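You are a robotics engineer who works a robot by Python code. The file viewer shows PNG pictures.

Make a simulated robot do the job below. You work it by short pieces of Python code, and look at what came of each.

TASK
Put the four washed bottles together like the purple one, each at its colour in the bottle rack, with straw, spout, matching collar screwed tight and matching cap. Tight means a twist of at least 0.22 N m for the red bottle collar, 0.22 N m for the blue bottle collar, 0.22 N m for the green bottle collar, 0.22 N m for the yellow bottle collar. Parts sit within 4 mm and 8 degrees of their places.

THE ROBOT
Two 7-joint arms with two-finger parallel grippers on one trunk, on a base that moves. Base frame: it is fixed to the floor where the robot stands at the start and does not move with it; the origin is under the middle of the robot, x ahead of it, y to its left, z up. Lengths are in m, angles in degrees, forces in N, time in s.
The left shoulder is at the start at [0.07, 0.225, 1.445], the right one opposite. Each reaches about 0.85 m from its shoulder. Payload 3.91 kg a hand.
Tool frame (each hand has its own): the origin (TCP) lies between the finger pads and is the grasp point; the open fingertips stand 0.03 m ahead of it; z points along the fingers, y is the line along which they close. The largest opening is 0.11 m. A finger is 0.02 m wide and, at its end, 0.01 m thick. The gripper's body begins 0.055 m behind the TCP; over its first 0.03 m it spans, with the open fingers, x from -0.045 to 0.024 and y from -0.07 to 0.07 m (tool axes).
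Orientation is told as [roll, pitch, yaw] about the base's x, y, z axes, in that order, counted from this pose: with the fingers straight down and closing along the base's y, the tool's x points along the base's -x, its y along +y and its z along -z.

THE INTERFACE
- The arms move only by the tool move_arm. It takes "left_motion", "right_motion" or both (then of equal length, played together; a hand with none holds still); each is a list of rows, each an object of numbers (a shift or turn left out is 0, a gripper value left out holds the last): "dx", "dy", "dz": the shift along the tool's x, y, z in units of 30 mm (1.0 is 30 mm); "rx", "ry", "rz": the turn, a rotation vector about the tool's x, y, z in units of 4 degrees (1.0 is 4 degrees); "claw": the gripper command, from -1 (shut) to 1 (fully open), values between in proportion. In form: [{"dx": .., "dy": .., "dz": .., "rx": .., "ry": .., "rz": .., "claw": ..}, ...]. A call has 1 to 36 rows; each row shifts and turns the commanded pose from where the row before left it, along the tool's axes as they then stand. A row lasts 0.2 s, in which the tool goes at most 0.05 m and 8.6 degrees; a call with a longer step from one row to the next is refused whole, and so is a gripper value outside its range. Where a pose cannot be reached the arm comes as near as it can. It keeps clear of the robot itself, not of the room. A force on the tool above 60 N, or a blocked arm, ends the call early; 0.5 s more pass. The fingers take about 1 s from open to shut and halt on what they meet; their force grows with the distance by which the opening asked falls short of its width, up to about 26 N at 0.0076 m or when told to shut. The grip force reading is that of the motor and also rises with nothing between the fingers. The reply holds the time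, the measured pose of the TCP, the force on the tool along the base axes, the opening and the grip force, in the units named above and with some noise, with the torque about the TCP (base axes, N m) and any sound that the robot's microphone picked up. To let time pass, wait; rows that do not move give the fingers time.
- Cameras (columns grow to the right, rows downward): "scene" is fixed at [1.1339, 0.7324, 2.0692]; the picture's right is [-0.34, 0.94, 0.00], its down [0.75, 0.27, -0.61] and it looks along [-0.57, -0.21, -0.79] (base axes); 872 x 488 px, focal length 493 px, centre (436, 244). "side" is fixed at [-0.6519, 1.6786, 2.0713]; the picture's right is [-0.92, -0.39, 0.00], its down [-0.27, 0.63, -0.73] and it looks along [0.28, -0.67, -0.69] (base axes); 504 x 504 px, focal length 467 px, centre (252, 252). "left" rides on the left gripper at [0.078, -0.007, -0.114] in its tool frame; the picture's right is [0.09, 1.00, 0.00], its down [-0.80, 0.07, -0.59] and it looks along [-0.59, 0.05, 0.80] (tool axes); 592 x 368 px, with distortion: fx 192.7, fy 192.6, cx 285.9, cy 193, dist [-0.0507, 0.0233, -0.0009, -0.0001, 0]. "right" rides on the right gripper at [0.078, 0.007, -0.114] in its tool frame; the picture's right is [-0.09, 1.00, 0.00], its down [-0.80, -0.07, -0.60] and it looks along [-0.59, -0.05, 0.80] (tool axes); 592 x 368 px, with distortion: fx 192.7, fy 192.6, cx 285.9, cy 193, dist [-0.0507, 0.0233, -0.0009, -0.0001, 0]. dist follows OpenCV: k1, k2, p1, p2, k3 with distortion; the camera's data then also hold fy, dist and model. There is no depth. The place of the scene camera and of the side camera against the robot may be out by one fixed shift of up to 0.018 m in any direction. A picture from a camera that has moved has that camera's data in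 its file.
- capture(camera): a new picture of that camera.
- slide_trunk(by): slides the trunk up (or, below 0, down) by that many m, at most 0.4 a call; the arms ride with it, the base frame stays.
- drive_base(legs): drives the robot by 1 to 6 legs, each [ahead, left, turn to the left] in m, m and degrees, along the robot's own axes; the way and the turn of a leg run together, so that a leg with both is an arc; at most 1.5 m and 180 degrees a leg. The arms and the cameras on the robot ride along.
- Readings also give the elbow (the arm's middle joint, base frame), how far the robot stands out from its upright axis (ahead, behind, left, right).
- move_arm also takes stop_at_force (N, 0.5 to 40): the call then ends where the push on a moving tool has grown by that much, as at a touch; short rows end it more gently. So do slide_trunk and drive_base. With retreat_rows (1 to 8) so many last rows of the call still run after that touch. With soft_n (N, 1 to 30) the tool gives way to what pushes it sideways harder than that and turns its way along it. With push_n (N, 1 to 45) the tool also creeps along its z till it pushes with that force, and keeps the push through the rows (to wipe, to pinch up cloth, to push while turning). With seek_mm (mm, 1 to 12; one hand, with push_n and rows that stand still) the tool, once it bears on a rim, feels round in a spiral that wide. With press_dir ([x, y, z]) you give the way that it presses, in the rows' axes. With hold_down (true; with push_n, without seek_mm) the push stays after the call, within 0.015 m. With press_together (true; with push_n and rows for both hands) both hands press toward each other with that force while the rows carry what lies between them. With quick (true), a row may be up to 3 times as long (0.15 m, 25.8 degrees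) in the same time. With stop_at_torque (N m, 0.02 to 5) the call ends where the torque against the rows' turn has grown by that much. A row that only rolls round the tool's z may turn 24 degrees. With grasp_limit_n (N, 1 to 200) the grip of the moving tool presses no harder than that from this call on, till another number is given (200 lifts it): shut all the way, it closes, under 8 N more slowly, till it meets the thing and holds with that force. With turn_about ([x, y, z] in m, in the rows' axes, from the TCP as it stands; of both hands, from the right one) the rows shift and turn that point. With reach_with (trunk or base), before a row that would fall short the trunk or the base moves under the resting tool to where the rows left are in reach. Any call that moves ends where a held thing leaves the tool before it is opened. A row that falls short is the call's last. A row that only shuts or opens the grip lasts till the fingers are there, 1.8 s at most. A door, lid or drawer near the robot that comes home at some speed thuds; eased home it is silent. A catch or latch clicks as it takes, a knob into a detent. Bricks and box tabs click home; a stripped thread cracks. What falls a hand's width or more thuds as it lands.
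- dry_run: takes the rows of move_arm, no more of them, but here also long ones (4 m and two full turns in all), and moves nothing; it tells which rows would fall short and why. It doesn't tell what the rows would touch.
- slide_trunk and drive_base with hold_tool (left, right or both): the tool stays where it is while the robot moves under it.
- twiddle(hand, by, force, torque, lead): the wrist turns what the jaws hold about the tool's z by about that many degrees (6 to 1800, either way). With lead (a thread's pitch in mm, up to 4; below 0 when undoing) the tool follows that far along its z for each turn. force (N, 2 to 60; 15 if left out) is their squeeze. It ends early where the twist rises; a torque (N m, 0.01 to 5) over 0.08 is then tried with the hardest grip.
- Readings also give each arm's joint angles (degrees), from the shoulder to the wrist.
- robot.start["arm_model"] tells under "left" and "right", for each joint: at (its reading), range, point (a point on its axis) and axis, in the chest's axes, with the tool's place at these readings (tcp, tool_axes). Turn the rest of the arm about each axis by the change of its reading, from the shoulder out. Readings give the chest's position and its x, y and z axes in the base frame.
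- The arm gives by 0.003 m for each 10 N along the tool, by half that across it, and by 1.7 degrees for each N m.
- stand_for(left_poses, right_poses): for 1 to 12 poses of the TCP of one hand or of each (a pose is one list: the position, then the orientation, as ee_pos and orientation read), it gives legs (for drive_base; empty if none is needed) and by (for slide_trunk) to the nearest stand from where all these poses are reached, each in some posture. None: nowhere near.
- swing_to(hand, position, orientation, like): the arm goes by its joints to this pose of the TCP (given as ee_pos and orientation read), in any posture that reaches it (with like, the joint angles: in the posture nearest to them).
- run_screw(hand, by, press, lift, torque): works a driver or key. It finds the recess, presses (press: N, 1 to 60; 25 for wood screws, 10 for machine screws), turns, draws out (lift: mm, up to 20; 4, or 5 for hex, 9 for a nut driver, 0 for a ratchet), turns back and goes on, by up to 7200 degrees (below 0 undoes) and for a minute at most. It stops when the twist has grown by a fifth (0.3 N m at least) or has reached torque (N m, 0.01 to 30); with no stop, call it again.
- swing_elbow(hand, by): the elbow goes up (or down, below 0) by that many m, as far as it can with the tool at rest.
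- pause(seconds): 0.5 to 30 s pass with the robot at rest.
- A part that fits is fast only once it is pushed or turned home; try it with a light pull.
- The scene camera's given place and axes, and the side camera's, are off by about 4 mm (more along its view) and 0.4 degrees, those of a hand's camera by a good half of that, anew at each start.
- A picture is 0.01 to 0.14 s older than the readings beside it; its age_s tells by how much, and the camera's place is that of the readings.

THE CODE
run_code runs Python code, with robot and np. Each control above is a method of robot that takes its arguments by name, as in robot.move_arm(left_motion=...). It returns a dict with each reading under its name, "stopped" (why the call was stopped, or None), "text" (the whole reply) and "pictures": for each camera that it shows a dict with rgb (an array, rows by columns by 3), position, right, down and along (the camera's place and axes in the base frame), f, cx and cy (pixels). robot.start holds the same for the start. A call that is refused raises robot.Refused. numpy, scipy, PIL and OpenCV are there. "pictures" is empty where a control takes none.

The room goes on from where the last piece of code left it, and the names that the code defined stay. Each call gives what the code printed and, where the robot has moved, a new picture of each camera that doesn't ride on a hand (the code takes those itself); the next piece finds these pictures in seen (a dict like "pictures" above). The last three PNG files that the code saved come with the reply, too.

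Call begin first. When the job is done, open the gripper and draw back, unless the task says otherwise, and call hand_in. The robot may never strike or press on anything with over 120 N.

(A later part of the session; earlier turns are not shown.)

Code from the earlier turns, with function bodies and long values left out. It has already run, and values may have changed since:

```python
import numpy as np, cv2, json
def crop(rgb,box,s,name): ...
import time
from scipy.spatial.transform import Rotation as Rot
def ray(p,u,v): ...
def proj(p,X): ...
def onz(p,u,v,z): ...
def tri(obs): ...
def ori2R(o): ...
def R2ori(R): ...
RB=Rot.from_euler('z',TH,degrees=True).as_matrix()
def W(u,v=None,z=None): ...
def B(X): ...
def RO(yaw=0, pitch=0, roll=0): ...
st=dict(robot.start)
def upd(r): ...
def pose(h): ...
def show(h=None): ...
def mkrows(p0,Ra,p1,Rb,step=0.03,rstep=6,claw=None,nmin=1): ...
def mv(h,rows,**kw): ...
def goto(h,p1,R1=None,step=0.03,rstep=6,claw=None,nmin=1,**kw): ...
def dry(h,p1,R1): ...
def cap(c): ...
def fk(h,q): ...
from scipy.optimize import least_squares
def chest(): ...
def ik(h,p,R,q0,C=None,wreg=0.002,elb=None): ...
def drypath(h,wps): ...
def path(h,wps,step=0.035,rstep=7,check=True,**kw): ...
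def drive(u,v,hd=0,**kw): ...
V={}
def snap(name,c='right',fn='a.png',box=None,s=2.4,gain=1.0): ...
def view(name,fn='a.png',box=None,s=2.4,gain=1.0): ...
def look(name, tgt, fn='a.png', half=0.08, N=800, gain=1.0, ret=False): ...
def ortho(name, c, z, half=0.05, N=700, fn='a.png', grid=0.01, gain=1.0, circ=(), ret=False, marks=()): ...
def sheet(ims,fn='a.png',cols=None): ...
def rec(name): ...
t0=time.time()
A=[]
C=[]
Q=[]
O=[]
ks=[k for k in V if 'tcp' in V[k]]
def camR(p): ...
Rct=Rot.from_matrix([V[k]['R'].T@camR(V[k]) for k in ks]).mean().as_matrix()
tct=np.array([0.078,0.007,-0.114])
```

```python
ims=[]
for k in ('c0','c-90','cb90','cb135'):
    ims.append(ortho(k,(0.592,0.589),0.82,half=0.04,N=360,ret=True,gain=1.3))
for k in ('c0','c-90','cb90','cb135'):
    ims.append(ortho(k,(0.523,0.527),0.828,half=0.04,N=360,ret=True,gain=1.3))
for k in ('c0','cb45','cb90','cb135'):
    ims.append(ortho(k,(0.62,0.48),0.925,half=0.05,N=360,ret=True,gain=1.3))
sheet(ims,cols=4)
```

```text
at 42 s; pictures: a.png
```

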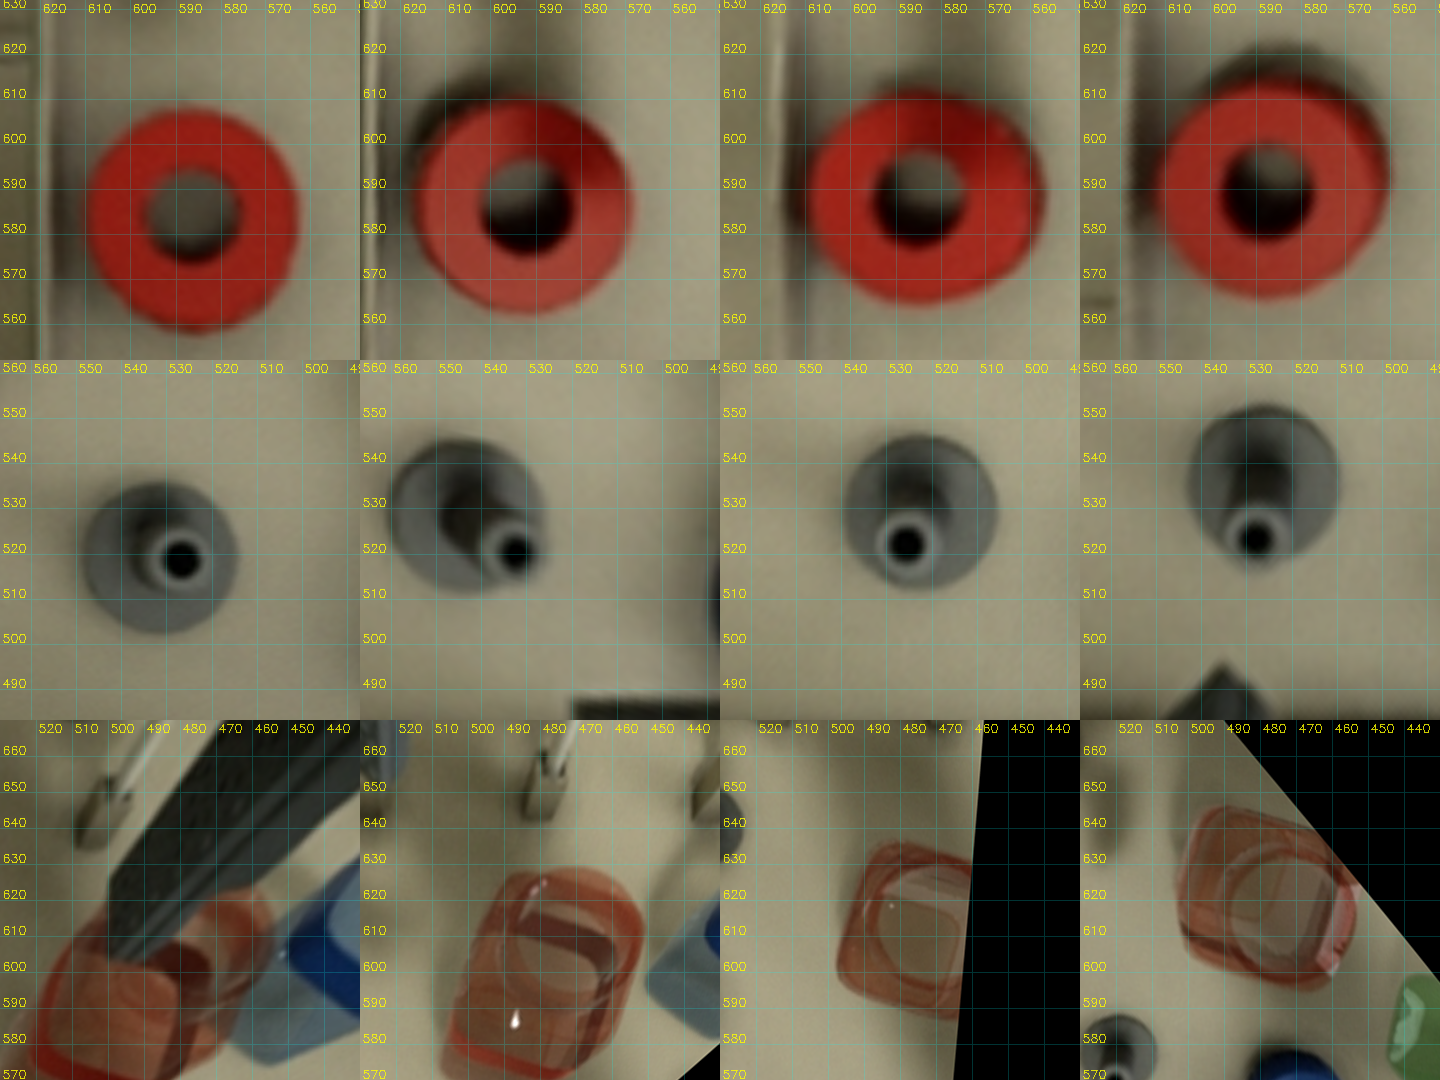

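```python
from scipy import ndimage as ndi
def samp(p,Xb):
    uv=proj(p,Xb.reshape(-1,3)@RB.T)
    out=np.stack([ndi.map_coordinates(p['rgb'][...,c].astype(float),[uv[:,1],uv[:,0]],order=3 if 0 else 1,mode='nearest') for c in range(3)],-1)
    return out.reshape(Xb.shape[:-1]+(3,)),uv.reshape(Xb.shape[:-1]+(2,))
F={'lum':lambda c:np.log(c.mean(-1)+15),
   'red':lambda c:(c[...,0]-c[...,1])/60,'blue':lambda c:(c[...,2]-c[...,0])/60,'green':lambda c:(c[...,1]-c[...,0])/50,'yellow':lambda c:(c[...,0]-c[...,2])/80}
def fitcirc(p,c,z,r,feat='lum',sign=1,sr=0.003,arc=(0,360),fixr=False,it=3,n=48):
    # sign=+1: feature rises going outward
    c=np.array(c[:2],float);a=np.radians(np.linspace(arc[0],arc[1],n,endpoint=False));d=np.stack([np.cos(a),np.sin(a)],1)
    for k in range(it):
        s=np.arange(-sr-0.001,sr+0.001,0.0001)
        P=c+d[:,None,:]*(r+s)[None,:,None];X=np.concatenate([P,np.full(P.shape[:2]+(1,),z)],-1)
        col,uv=samp(p,X);f=F[feat](col) if isinstance(feat,str) else feat(col)
        g=sign*ndi.gaussian_filter1d(f,6,axis=1,order=1,mode='nearest')[:,10:-10]
        i=g.argmax(1);w=np.clip(g.max(1),0,None);w=np.clip(w/(np.median(w)+1e-9),0,1)
        E=c+d*(r+s[10:-10][i])[:,None]
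        o=least_squares(lambda x:w*(np.linalg.norm(E-x[:2],axis=1)-(r if fixr else x[2]))*1000,[*c,r],loss='cauchy',f_scale=0.3,x_scale=0.001)
        c=o.x[:2];r=r if fixr else o.x[2];sr=max(sr*0.6,0.0012)
    return c,r,float(np.median(np.abs(o.fun)))
def darkest(p,c,z,rad=0.012,sig=0.0025):
    g=np.arange(-rad,rad,0.0003);U,Vv=np.meshgrid(c[0]+g,c[1]+g,indexing='ij')
    col,_=samp(p,np.stack([U,Vv,np.full_like(U,z)],-1));f=np.log(col.mean(-1)+10)
    f=ndi.gaussian_filter(f,sig/0.0003)-ndi.gaussian_filter(f,2*sig/0.0003)
    i=np.unravel_index(f.argmin(),f.shape);return np.array([U[i],Vv[i]])
obs=[];ims=[]
feats={'spB':(0.522,0.528,0.828),'spC':(0.680,0.569,0.828),'rc':(0.587,0.589,0.82),'bc':(0.499,0.439,0.82)}
for fn_,X in feats.items():
  for k in ks:
    p=V[k]
    if fn_[:2]=='sp':
        c=darkest(p,X,X[2],0.009);c,r,e=fitcirc(p,c,X[2],0.0042,'lum',1,0.002)
    else:
        c,r,e=fitcirc(p,X,X[2],0.0105,'red' if fn_=='rc' else 'blue',1,0.006,fixr=True)
        c,r,e=fitcirc(p,c,X[2],0.0105,'red' if fn_=='rc' else 'blue',1,0.002)
    uv=proj(p,W(*c,X[2]))[0];obs.append((fn_,k,uv,e,r));print(fn_,k,c,round(r,4),round(e,2),uv)
    ims.append(ortho(k,X,X[2],half=0.025,N=200,ret=True,gain=1.3,grid=0,circ=[(*c,r)]))
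sheet(ims,cols=7)
```

```text
spB c0 [0.5186 0.5267] 0.0035 0.09 [242.6443  52.4762]
spB c-45 [0.5187 0.5292] 0.0031 0.09 [218.5572 105.0518]
spB c-90 [0.5201 0.5323] 0.0024 0.11 [234.9466 152.9507]
spB cb0 [0.518 0.529] 0.0034 0.09 [242.6563  53.5461]
spB cb45 [0.5189 0.5255] 0.0034 0.1 [301.6539  38.6061]
spB cb90 [0.522  0.5256] 0.0032 0.09 [347.0433  81.2563]
spB cb135 [0.5232 0.5278] 0.0027 0.11 [346.245  135.6963]
spC c0 [0.6719 0.5669] 0.0032 0.17 [289.4027 168.8318]
spC c-45 [0.6718 0.5691] 0.0035 0.19 [322.965  153.0493]
spC c-90 [0.6734 0.5726] 0.0036 0.11 [340.6241 115.8391]
spC cb0 [0.6712 0.5693] 0.0031 0.24 [289.1619 168.5991]
spC cb45 [0.6725 0.5656] 0.003 0.17 [252.6716 158.1201]
spC cb90 [0.6752 0.5661] 0.0034 0.09 [231.8724 125.5207]
spC cb135 [0.6766 0.5681] 0.0039 0.07 [237.4918  81.0718]
rc c0 [0.5841 0.5863] 0.0103 0.1 [298.6144 107.1053]
rc c-45 [0.5846 0.5891] 0.01 0.1 [286.8467 100.414 ]
rc c-90 [0.5865 0.5922] 0.01 0.09 [274.5202 104.7938]
rc cb0 [0.5836 0.5884] 0.0102 0.09 [297.8826 107.4324]
rc cb45 [0.5847 0.5848] 0.0101 0.1 [300.8734 119.2868]
rc cb90 [0.5883 0.5848] 0.01 0.1 [295.527  131.2157]
rc cb135 [0.5898 0.5873] 0.0098 0.1 [282.9741 135.2646]
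bc c0 [0.4965 0.4416] 0.0104 0.11 [164.6017  37.033 ]
bc c-45 [0.4963 0.4445] 0.0095 0.2 [179.5226 140.5702]
bc c-90 [0.4978 0.4474] 0.0088 0.16 [235.1266 195.9094]
bc cb0 [0.496  0.4442] 0.0103 0.1 [166.0386  38.6882]
bc cb45 [0.4973 0.4379] 0.0099 0.24 [244.665  -69.4719]
bc cb90 [0.4937 0.4338] 0.0101 0.16 [384.5688 -33.0665]
bc cb135 [0.5014 0.4429] 0.01 0.1 [406.1529  95.7681]
at 42 s; pictures: a.png
```

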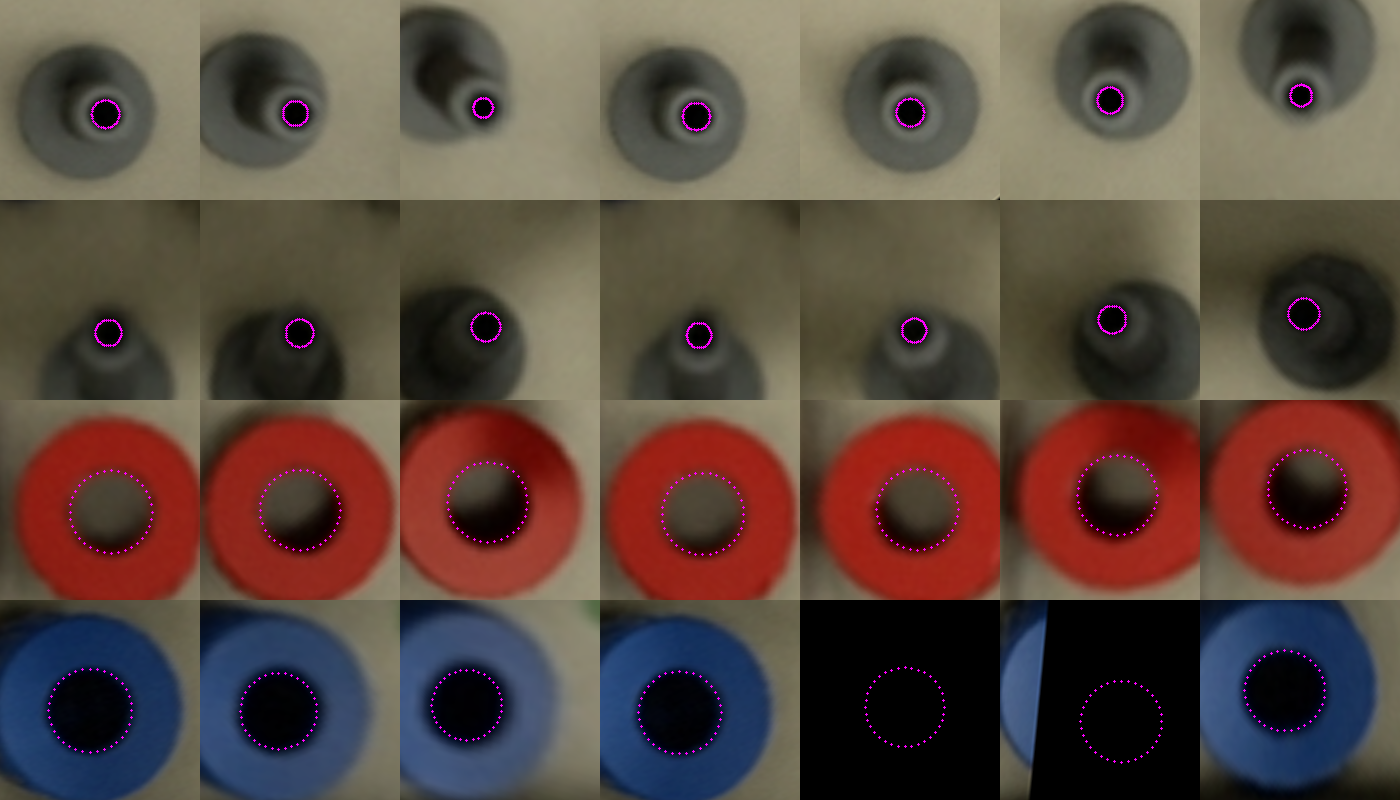

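```python
def rec(name=None):
    p=cap('right');p['tcp'],p['R']=pose('right');p['base']=st['robot x, y, heading'];p['w']=st['right_grip_width']
    if name:V[name]=p
    return p
views=[((0.57,0.61,0.94),(120,0,0)),((0.57,0.61,0.95),(100,-20,0)),((0.57,0.61,0.95),(90,0,20)),((0.57,0.61,0.95),(80,0,-20)),((0.58,0.61,0.94),(45,0,0)),
((0.56,0.61,0.94),(10,-25,0)),((0.60,0.61,0.93),(0,0,0)),((0.62,0.61,0.95),(0,10,0)),((0.58,0.61,0.96),(0,-10,20)),((0.58,0.61,0.96),(0,-10,-20)),((0.58,0.61,0.94),(-45,0,0)),((0.58,0.60,0.95),(-70,-15,0))]
def RT(yaw,pitch=0,roll=0): return RO(yaw,pitch,roll)
for i,(P,o) in enumerate(views):
    try:
        path('right',[(W(*P),RO(*o))]);mv('right',[dict(dx=0)]);rec('d%d'%i)
    except Exception as e: print(i,e)
show('right')
ks=[k for k in V if 'tcp' in V[k]];print(ks)
```

```text
right B [0.5781 0.6009 0.9509] ori [  0.  -14.9 -69.8] F [0.5, -0.9, 0.4] T [0.02, 0.02, 0.03] w 0.11 gf 0.0 q [24.0, -4.7, -43.5, 66.3, -19.7, -92.6, 130.9]
  t 68.3 base [0.1054 0.579 ] -0.2 chest z 1.4437 stopped None
['c0', 'c-45', 'c-90', 'cb0', 'cb45', 'cb90', 'cb135', 'd0', 'd1', 'd2', 'd3', 'd4', 'd5', 'd6', 'd7', 'd8', 'd9', 'd10', 'd11']
at 68 s; pictures: scene, side
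```

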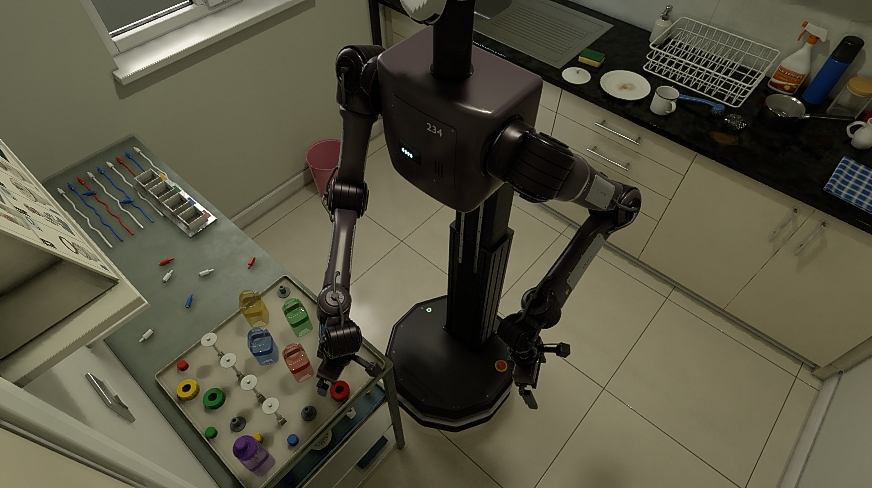

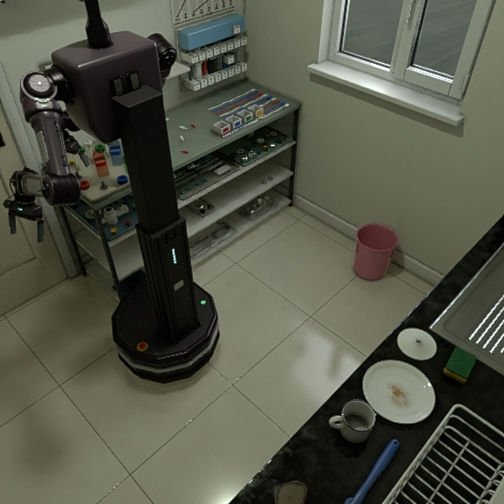

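```python
Rct=Rot.from_matrix([V[k]['R'].T@camR(V[k]) for k in ks]).mean().as_matrix()
tct=np.mean([(camR(V[k])@Rct.T).T@(V[k]['position']-V[k]['tcp']) for k in ks],0);print(tct)
def visible(uv):
    u,v=uv
    if not(12<u<580 and 10<v<205):return False
    if v>145 and (u<228 and u>150 or 345<u<440):return False
    return True
feats={'spB':(0.521,0.528,0.828),'spC':(0.674,0.569,0.828),'rc':(0.586,0.588,0.82),'bc':(0.498,0.443,0.82)}
obs=[]
for fn_,X in feats.items():
  for k in ks:
    p=V[k]
    if not visible(proj(p,W(X))[0]):continue
    if fn_[:2]=='sp':
        c=darkest(p,X,X[2],0.007);c,r,e=fitcirc(p,c,X[2],0.0042,lambda c:c.mean(-1),1,0.002)
    else:
        f='red' if fn_=='rc' else 'blue'
        c,r,e=fitcirc(p,X,X[2],0.0105,f,1,0.006,fixr=True);c,r,e=fitcirc(p,c,X[2],0.0105,f,1,0.002)
    obs.append((fn_,k,proj(p,W(*c,X[2]))[0],e,r))
print(len(obs))
fl=list(feats)
def mkcam(p,P,R,tc,Rc):
    q=dict(p);M=R@Rc;q['position']=P+R@tc;q['right'],q['down'],q['along']=M.T;return q
def camtcp(p):
    R=camR(p)@Rct.T;return p['position']-R@tct,R
def res(x,wa=0.5):
    tc=tct+x[:3]*1e-3;Rc=Rot.from_rotvec(np.radians(x[3:6])).as_matrix()@Rct
    X=x[6:6+3*len(fl)].reshape(-1,3)*1e-3;D=x[6+3*len(fl):].reshape(-1,6);out=[]
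    cams={}
    for i,k in enumerate(ks):
        P,R=camtcp(V[k]);P=wa*V[k]['tcp']+(1-wa)*P
        cams[k]=mkcam(V[k],P+D[i,:3]*1e-3,Rot.from_rotvec(np.radians(D[i,3:])).as_matrix()@R,tc,Rc)
    for f,k,uv,e,r in obs: out+=list((proj(cams[k],W(X[fl.index(f)]))[0]-uv)/0.2)
    return np.concatenate([out,(D[:,:3]/0.6).ravel(),(D[:,3:]/0.07).ravel(),x[:3]/2.5,x[3:6]/0.3])
x0=np.concatenate([np.zeros(6),np.array(list(feats.values())).ravel()*1000,np.zeros(6*len(ks))])
for wa in (0,1,0.5):
    s=least_squares(res,x0,loss='soft_l1',args=(wa,),max_nfev=15)
    D=s.x[18:].reshape(-1,6);print(wa,round(s.cost,1),s.x[:6],D.std(0),np.median(np.abs(s.fun[:2*len(obs)]))*0.2)
print(s.x[6:18].reshape(-1,3));print(np.sqrt(np.diag(np.linalg.inv(s.jac.T@s.jac)))[:9])
```

```text
[ 0.0777  0.0067 -0.1136]
62
0 306.4 [-0.4195 -0.0428 -0.3041 -0.0389 -0.5026 -0.2536] [0.2735 0.2909 0.1081 0.3398 0.3462 0.0549] 0.19192842622798878
1 179.1 [-1.0503 -0.0253 -0.5728 -0.0672 -0.3211 -0.4008] [0.4823 0.472  0.2673 0.3118 0.2448 0.0446] 0.1175017992542422
0.5 148.9 [-1.2503 -0.0662 -0.6206 -0.0732 -0.2718 -0.3727] [0.553  0.5569 0.2786 0.2712 0.2743 0.0399] 0.09769536712875038
[[520.1703 528.7084 826.9744]
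 [673.8114 569.8998 827.7334]
 [586.0714 588.9803 817.9272]
 [498.7055 443.4337 819.6113]]
[0.909  0.7134 1.6004 0.1334 0.148  0.2886 0.7012 0.6115 2.2205]
at 68 s; pictures: none, as the robot has not moved
```

```python
def res(x,wa=0.5,so=0.3):
    tc=tct+x[:3]*1e-3;Rc=Rot.from_rotvec(np.radians(x[3:6])).as_matrix()@Rct
    X=x[6:6+3*len(fl)].reshape(-1,3)*1e-3;D=x[6+3*len(fl):].reshape(-1,6);out=[]
    cams={}
    for i,k in enumerate(ks):
        P,R=camtcp(V[k]);P=wa*V[k]['tcp']+(1-wa)*P
        cams[k]=mkcam(V[k],P+D[i,:3]*1e-3,Rot.from_rotvec(np.radians(D[i,3:])).as_matrix()@R,tc,Rc)
    for f,k,uv,e,r in obs: out+=list((proj(cams[k],W(X[fl.index(f)]))[0]-uv)/0.2)
    return np.concatenate([out,(D[:,:3]/0.6).ravel(),(D[:,3:]/so).ravel(),x[:3]/2.5,x[3:6]/0.3])
for wa in (0,1,0.5):
    s=least_squares(res,x0,loss='linear',args=(wa,0.15))
    s=least_squares(res,s.x,loss='soft_l1',args=(wa,0.15),max_nfev=60)
    D=s.x[18:].reshape(-1,6);print(wa,round(s.cost,1),s.x[:6],D.std(0),np.median(np.abs(s.fun[:2*len(obs)]))*0.2)
print(s.x[6:18].reshape(-1,3))
for k,d in zip(ks,D):print(k,np.round(B(d[:3]),2),np.round(B(d[3:]),2))
for o,e in zip(obs,s.fun[:2*len(obs)].reshape(-1,2)):
    if np.abs(e).max()>2:print(o,e*0.2)
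```

```text
0 23.8 [-0.1773  0.7972  1.2786 -0.1046  0.1488 -0.0135] [0.4492 0.4765 0.34   0.0595 0.0574 0.042 ] 0.042746248706947654
1 22.1 [-0.4457  0.6806 -0.1458 -0.1364  0.1296 -0.1848] [0.4002 0.3534 0.3657 0.0694 0.0618 0.0417] 0.04891895469270935
0.5 17.2 [-0.3287  0.7182  0.5259 -0.1202  0.1443 -0.0995] [0.3613 0.2617 0.2732 0.044  0.0531 0.0411] 0.04852445714070086
[[517.4466 527.1301 815.4562]
 [677.1833 569.2404 816.1311]
 [586.2378 589.4814 805.5957]
 [494.3988 438.1123 806.3605]]
c0 [-0.21  0.3  -0.07] [ 0.11 -0.03 -0.05]
c-45 [-0.26  0.12  0.27] [0.   0.03 0.04]
c-90 [-0.16 -0.17 -0.11] [-0.   -0.02  0.  ]
cb0 [-0.08 -0.19 -0.11] [-0.01  0.01 -0.03]
cb45 [0.4  0.26 0.23] [ 0.04 -0.09  0.  ]
cb90 [ 0.04 -0.26 -0.33] [-0.04 -0.01  0.01]
cb135 [-0.3  -0.46 -0.47] [-0.03  0.01  0.05]
d0 [ 0.32 -0.08 -0.03] [-0.03 -0.03 -0.03]
d1 [ 0.15 -0.03 -0.77] [ 0.01 -0.    0.04]
d2 [-0.65 -0.44 -0.25] [-0.04  0.08 -0.03]
d3 [-0.09  0.68  0.21] [ 0.07 -0.02 -0.01]
d4 [0.4  0.48 0.09] [ 0.06 -0.05  0.  ]
d5 [-0.   -0.18  0.31] [-0.05 -0.    0.03]
d6 [ 0.35 -0.2  -0.02] [-0.12  0.04 -0.03]
d7 [0.34 0.   0.26] [-0.01 -0.06 -0.02]
d8 [-0.06  0.36  0.03] [0.06 0.04 0.05]
d9 [-0.35 -0.    0.14] [-0.02  0.11 -0.03]
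d10 [-0.55 -0.35  0.13] [-0.05  0.03 -0.05]
d11 [0.42 0.31 0.14] [0.02 0.   0.12]
at 68 s; pictures: none, as the robot has not moved
```

```python
TC=tct+s.x[:3]*1e-3;RC=Rot.from_rotvec(np.radians(s.x[3:6])).as_matrix()@Rct
def calib(p,D=None):
    if 'raw' in p: raw=p['raw']
    else: raw=dict(p)
    P,R=camtcp(raw)
    if 'tcp' in raw:P=0.5*(P+raw['tcp'])
    if D is not None:P=P+D[:3]*1e-3;R=Rot.from_rotvec(np.radians(D[3:])).as_matrix()@R
    q=mkcam(raw,P,R,TC,RC);q['raw']=raw;q['tcp']=P;q['R']=R;return q
for k in list(V): V[k]=calib(V[k],D[ks.index(k)] if k in ks else None)
def rec(name=None):
    p=cap('right');p['tcp'],p['R']=pose('right');p['base']=st['robot x, y, heading'];p['w']=st['right_grip_width']
    p=calib(p)
    if name:V[name]=p
    return p
def elev(name,c,z0,z1,half=0.04,k=5000,gain=1.3,grid=0.01,prof=None):
    # picture resampled on the vertical plane through axis c that faces the camera
    p=V[name] if isinstance(name,str) else name
    d=np.array([c[0],c[1],0])-B(p['position'])*[1,1,0];d/=np.linalg.norm(d);r=np.cross(d,[0,0,1.])
    xs=np.arange(-half,half,1/k);zs=np.arange(z1,z0,-1/k)
    X=np.array([c[0],c[1],0])+xs[None,:,None]*r+zs[:,None,None]*np.array([0,0,1.])
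    uv=proj(p,X.reshape(-1,3)@RB.T).reshape(len(zs),len(xs),2).astype(np.float32)
    im=cv2.remap(np.clip(p['rgb']*gain,0,255).astype(np.uint8),uv[...,0],uv[...,1],cv2.INTER_CUBIC);o=im.copy()
    if grid:
        for a in np.arange(np.ceil(z0/grid),z1/grid)*grid:
            y=int(round((z1-a)*k));cv2.line(o,(0,y),(len(xs),y),(0,255,255),1);cv2.putText(im,'%.0f'%(a*1000),(2,y-2),0,0.4,(255,255,0),1)
        for a in np.arange(np.ceil(-half/grid),half/grid)*grid:
            x=int(round((a+half)*k));cv2.line(o,(x,0),(x,len(zs)),(0,255,255),1)
        im=cv2.addWeighted(im,0.8,o,0.2,0)
    if prof:
        o=B(p['position']);C=np.array([c[0],c[1],0])
        for pr in prof:
            rr,z=pr[:2];cc=pr[2] if len(pr)>2 else c
            for a in np.linspace(0,2*np.pi,40,endpoint=False):
                X=np.array([cc[0]+rr*np.cos(a),cc[1]+rr*np.sin(a),z]);t=((C-o)@d)/((X-o)@d);Y=o+t*(X-o)
                cv2.circle(im,(int(round(((Y-C)@r+half)*k)),int(round((z1-Y[2])*k))),1,(255,0,255),-1)
    return im
# triangulate purple cap top and straw nub
sheet([ortho('c-90',(0.835,0.578),0.955,0.04,400,ret=True),ortho('cb90',(0.835,0.578),0.955,0.04,400,ret=True),ortho('s2',(0.835,0.578),0.955,0.04,400,ret=True),
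 ortho('cb90',(0.738,0.535),0.90,0.04,400,ret=True),ortho('c-90',(0.738,0.535),0.90,0.04,400,ret=True),ortho('s2',(0.738,0.535),0.90,0.04,400,ret=True)],cols=3)
sheet([elev('s2',(0.835,0.578),0.77,0.98),elev('s2',(0.738,0.535),0.77,0.98),elev('s2',(0.738,0.449),0.77,0.98)],'b.png')
```

```text
at 68 s; pictures: a.png, b.png
```

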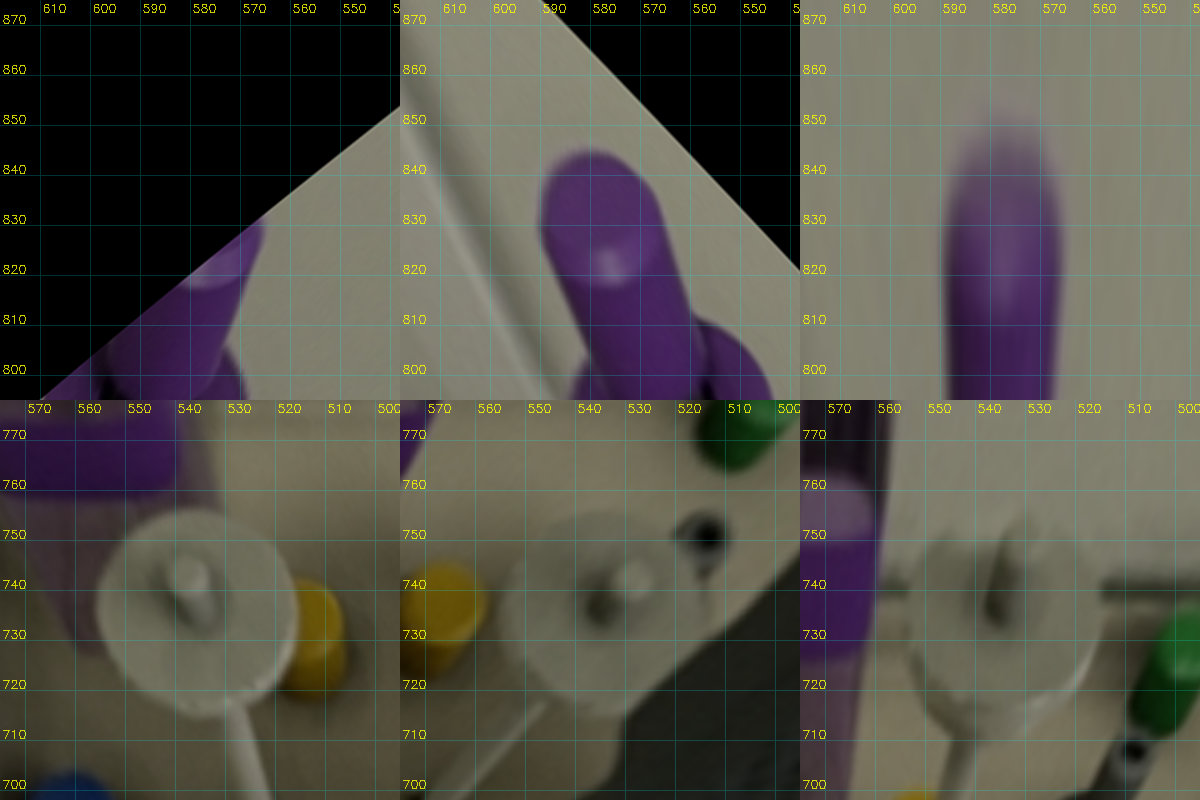

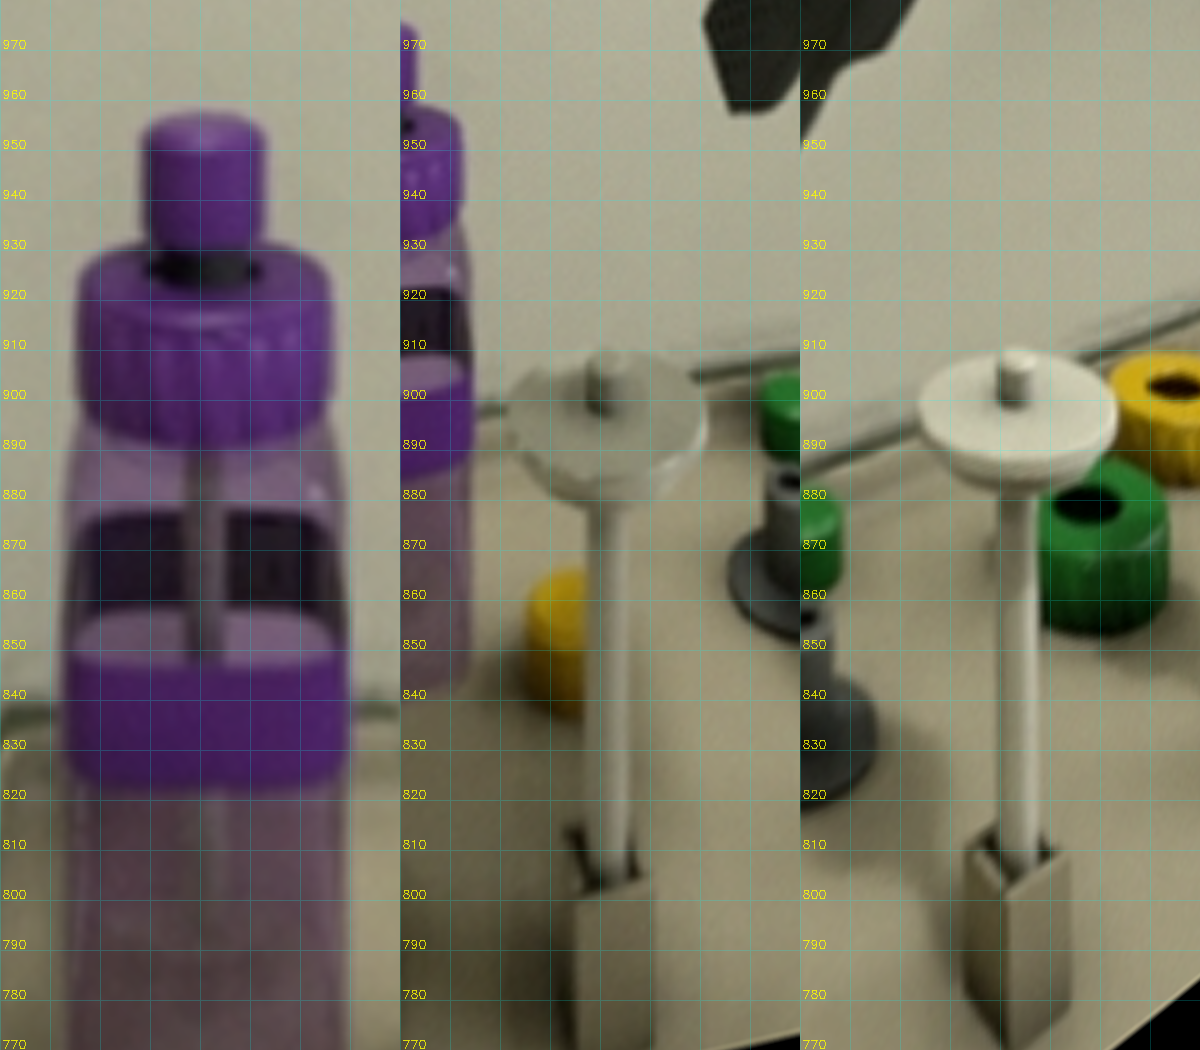

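```python
path('right',[(W(0.58,0.60,1.0),RO(-30,-5)),(W(0.65,0.48,1.0),RO(0,0))]);rec('b0');show('right')
for i,P in enumerate([(0.66,0.36,1.0),(0.63,0.25,1.0),(0.57,0.36,1.0)]):
    try: path('right',[(W(*P),RO(0,0))]);rec('b%d'%(i+1));show('right')
    except Exception as e:print(e)
sheet([ortho('b0',(0.61,0.48),0.86,0.06,600,ret=True,gain=1.3),ortho('b1',(0.63,0.35),0.86,0.06,600,ret=True,gain=1.3),ortho('b2',(0.595,0.25),0.86,0.06,600,ret=True,gain=1.3),ortho('b3' if 'b3' in V else 'b1',(0.53,0.36),0.86,0.06,600,ret=True,gain=1.3)],cols=2)
```

```text
off target by 0.0041 0.4
right B [0.6516 0.4765 0.9986] ori [0.3 0.2 0.2] F [0.3, -1.2, 0.1] T [-0.02, 0.0, 0.0] w 0.11 gf 0.0 q [22.8, -6.1, -5.9, 71.7, -30.2, -96.0, 37.5]
  t 71.7 base [0.1054 0.579 ] -0.2 chest z 1.4443 stopped None
right B [0.6581 0.3611 1.0006] ori [-0.4 -0.1 -0.4] F [0.5, 0.0, -0.1] T [0.0, -0.01, 0.0] w 0.11 gf 0.2 q [22.4, -0.8, 7.1, 73.5, -33.9, -96.5, 27.8]
  t 73.0 base [0.1054 0.579 ] -0.2 chest z 1.4444 stopped None
right B [0.6291 0.2504 1.0021] ori [ 0.1 -0.2  0.2] F [0.1, -0.2, 0.1] T [-0.01, -0.02, -0.01] w 0.11 gf 0.0 q [22.0, 2.8, 25.0, 74.4, -51.4, -98.5, 26.5]
  t 74.9 base [0.1054 0.579 ] -0.2 chest z 1.4445 stopped None
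right hand would fall short: row 2, 3, 4 (row 2: the arm would meet the robot's body; short by 0.03 m and 0.0 degrees; another posture of the arm reaches the last pose; with reach_with the robot looks for a place from which the rows are in reach)
at 75 s; pictures: scene, side, a.png
```

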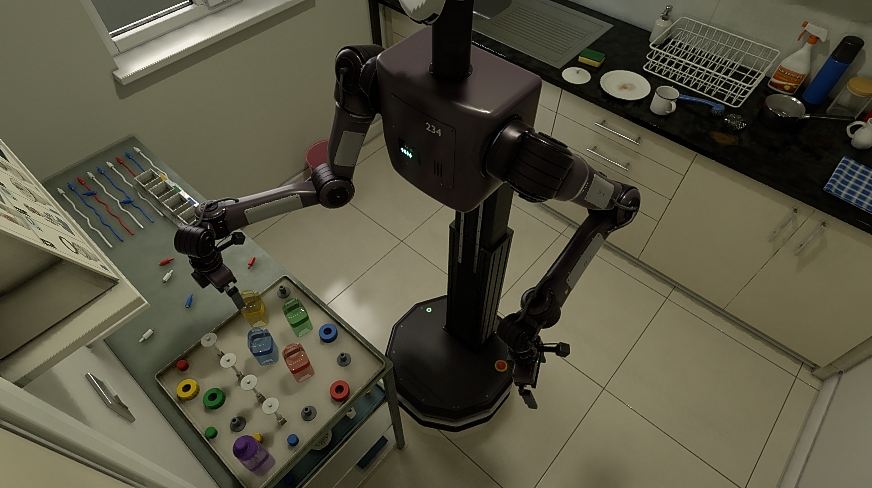

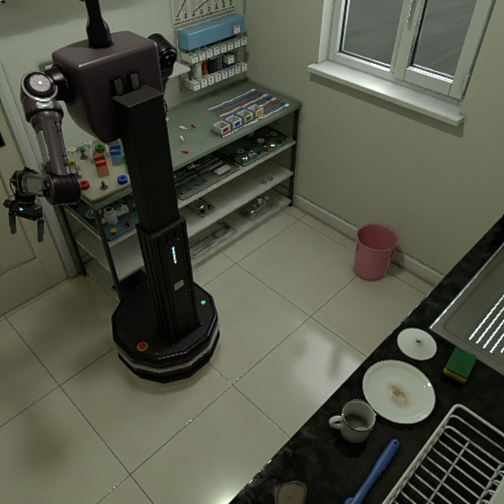

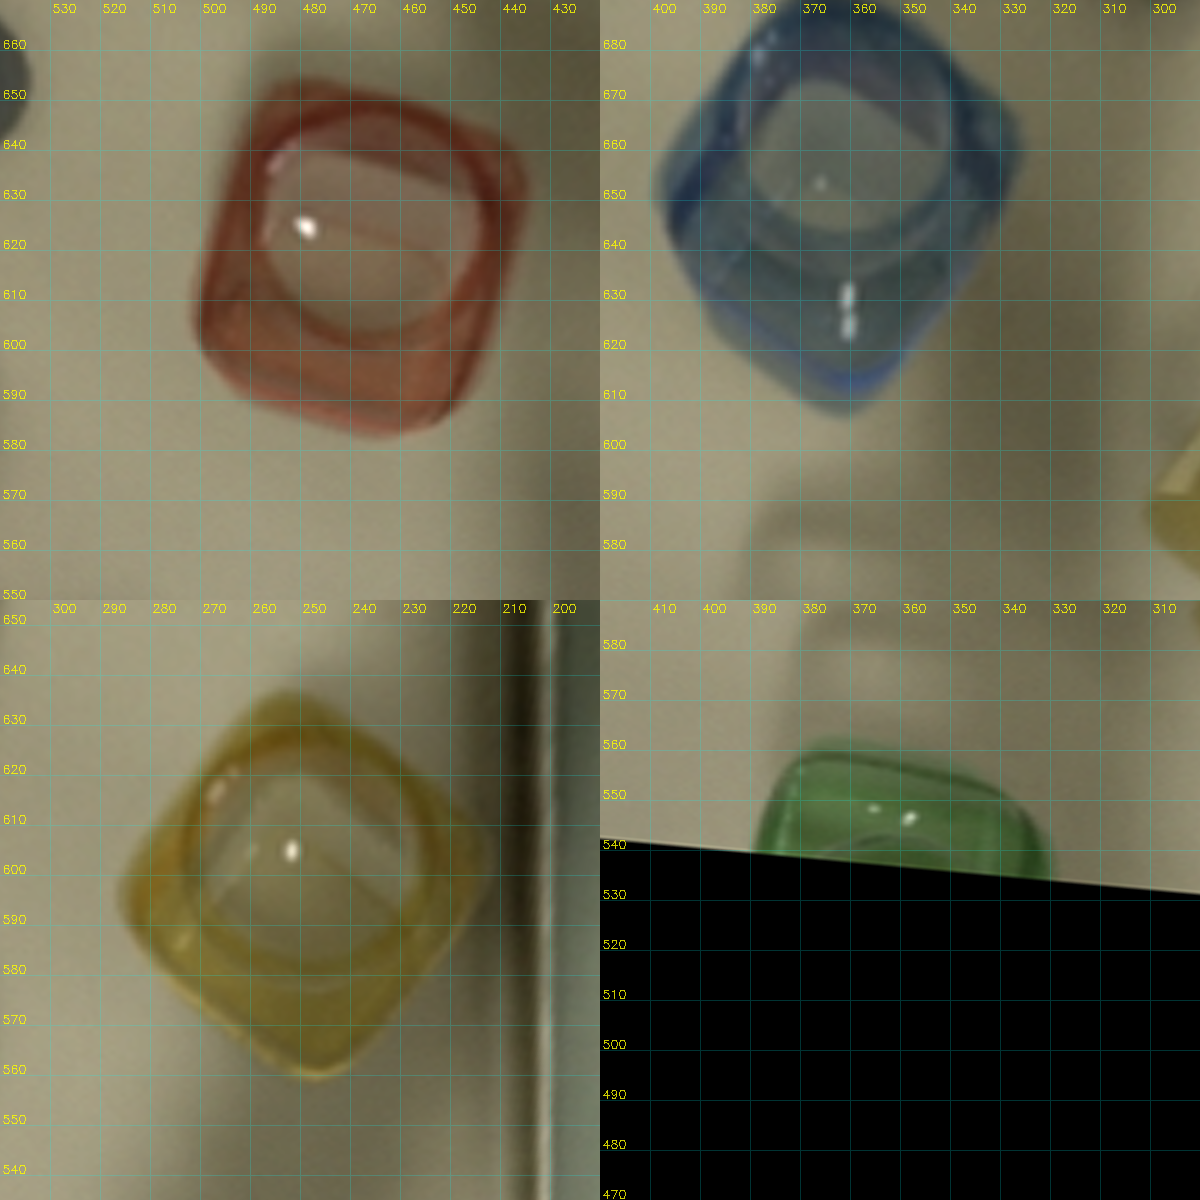

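```python
path('right',[(W(0.63,0.25,0.99),RO(0,-10)),(W(0.63,0.28,0.99),RO(90,-10)),(W(0.60,0.30,1.0),RO(90,0))]);rec('b3');show('right')
path('right',[(W(0.55,0.40,1.0),RO(90,0))]);rec('b4');show('right')
path('right',[(W(0.55,0.35,1.04),RO(90,0))]);show('right')
drive(0.10,-0.08);show('right');print(st['stands out'])
rec('r0');view('r0')
ortho('r0',(0.53,-0.30),0.83,0.2,1000,'b.png',grid=0.02,gain=1.3)
```

```text
right B [0.5998 0.3016 0.9984] ori [-0.2 -0.2 90. ] F [0.0, -0.2, 0.8] T [-0.01, -0.01, 0.02] w 0.11 gf 0.0 q [18.4, -4.2, 26.3, 80.3, -66.2, -102.5, -48.4]
  t 78.7 base [0.1053 0.5791] -0.2 chest z 1.446 stopped None
off target by 0.0033 0.4
right B [0.5525 0.4001 1.0021] ori [ 0.2  0.3 90.1] F [-0.2, -0.5, 0.8] T [0.02, -0.02, 0.03] w 0.11 gf 0.1 q [0.9, -3.0, -1.0, 99.6, -16.5, -101.2, -72.7]
  t 81.0 base [0.1054 0.5791] -0.2 chest z 1.4455 stopped None
right B [0.5482 0.3481 1.0398] ori [-0.1 -0.3 90. ] F [0.6, 0.1, 0.7] T [-0.01, -0.01, -0.04] w 0.11 gf 0.1 q [1.5, -5.4, 8.5, 105.8, -18.2, -107.1, -80.9]
  t 81.9 base [0.1054 0.579 ] -0.2 chest z 1.4443 stopped None
right B [ 0.5405 -0.3141  1.0406] ori [-0.  -0.2 89.5] F [0.0, 0.2, -0.6] T [-0.04, -0.01, -0.01] w 0.11 gf 0.0 q [1.5, -5.3, 8.3, 105.7, -18.2, -107.1, -80.7]
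  t 86.2 base [ 0.0997 -0.0767] -0.5 chest z 1.4442 stopped None
[0.516, 0.265, 0.432, 0.337]
at 86 s; pictures: scene, side, a.png, b.png
```

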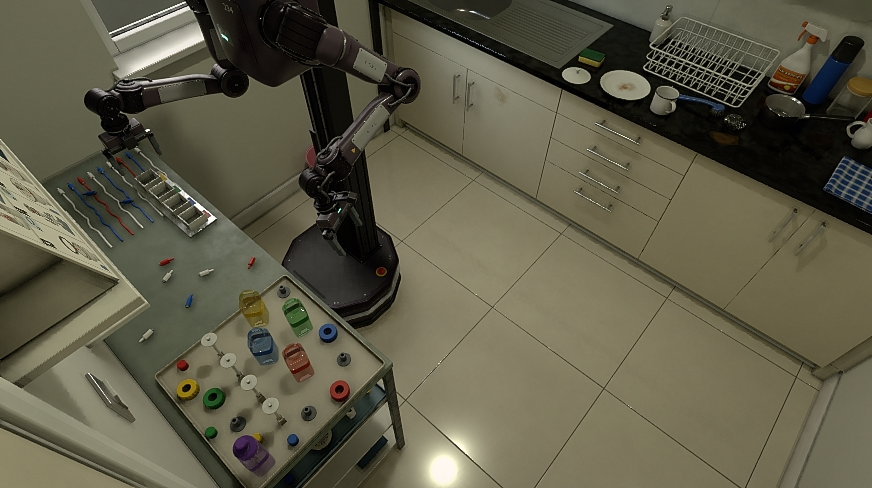

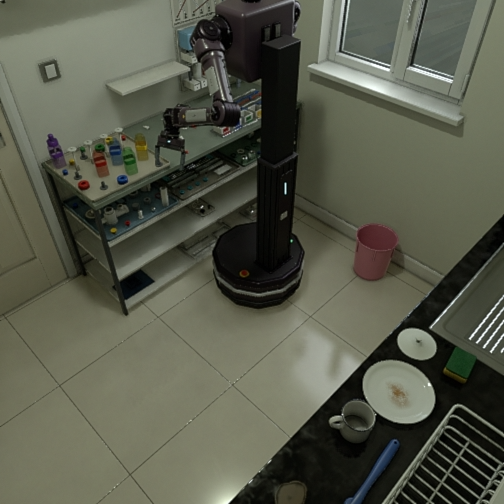

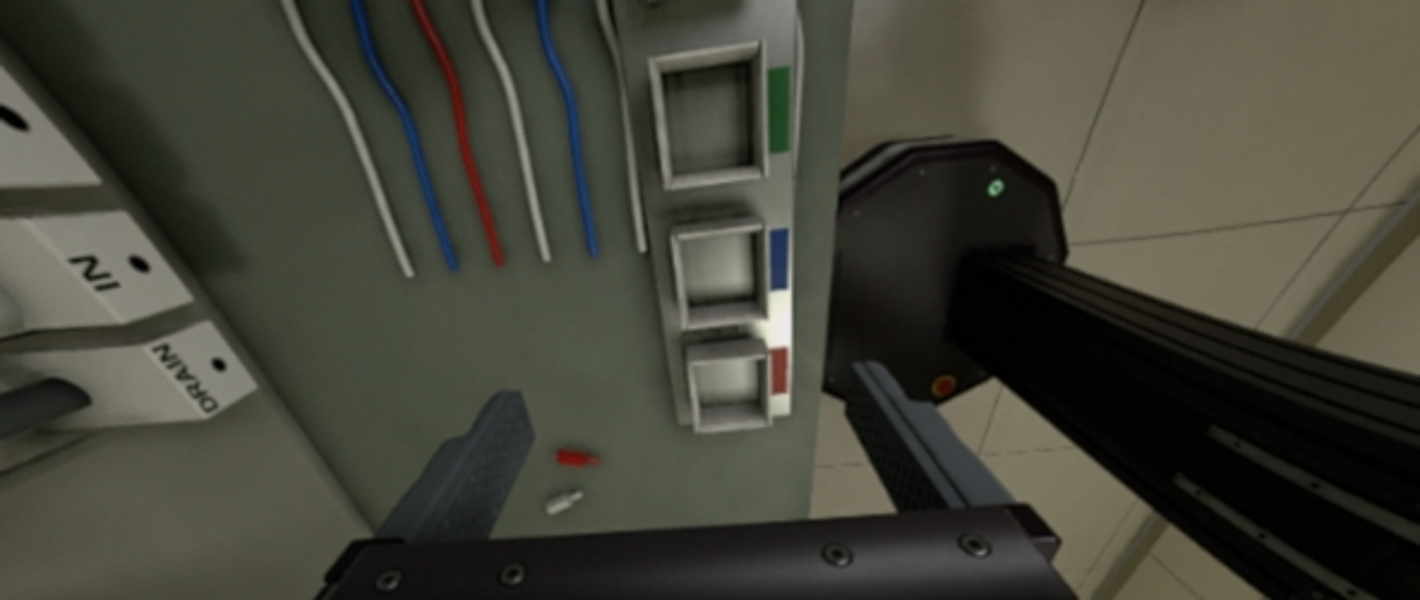

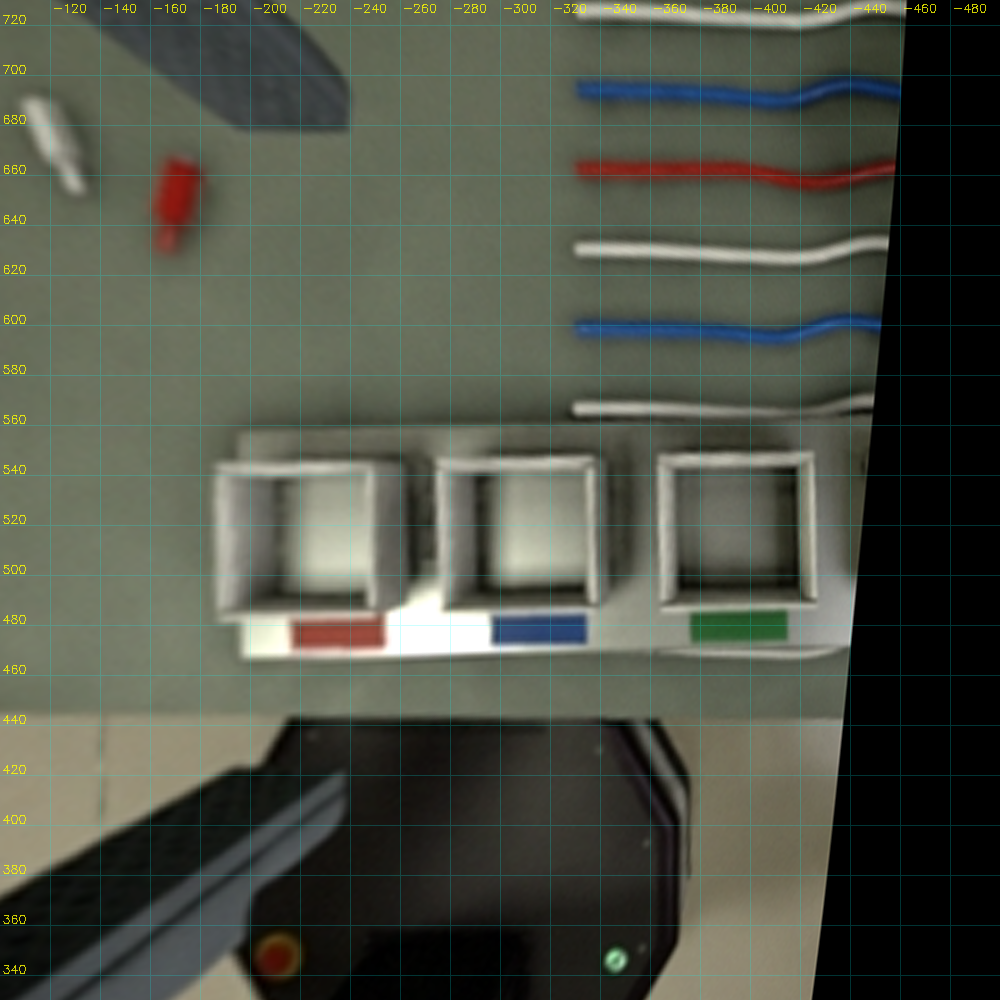

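```python
for i,(P,o) in enumerate([((0.515,-0.16,0.92),(90,)),((0.515,-0.245,0.92),(90,)),((0.515,-0.33,0.92),(90,)),((0.515,-0.42,0.92),(90,)),((0.55,-0.42,0.93),(0,-20)),((0.55,-0.26,0.93),(0,-20))]):
    path('right',[(W(*P),RO(*o))]);rec('r%d'%(i+1))
show('right')
sheet([ortho('r%d'%(i+1),(0.516,-0.218-0.088*i),0.83,0.05,450,ret=True,gain=1.2) for i in range(4)]+[ortho('r6',(0.516,-0.218),0.83,0.05,450,ret=True,gain=1.2),ortho('r5',(0.516,-0.482),0.83,0.05,450,ret=True,gain=1.2)],cols=3)
look('r6',(0.516,-0.27,0.81),'b.png',half=0.1)
```

```text
right B [ 0.5502 -0.2591  0.9305] ori [ -0.3 -20.    0.4] F [0.7, 0.6, -1.4] T [0.01, 0.0, 0.0] w 0.11 gf 0.0 q [-10.5, 0.7, -9.9, 97.9, 11.2, -67.2, -2.3]
  t 97.3 base [ 0.0998 -0.0768] -0.5 chest z 1.4434 stopped None
at 97 s; pictures: scene, side, a.png, b.png
```

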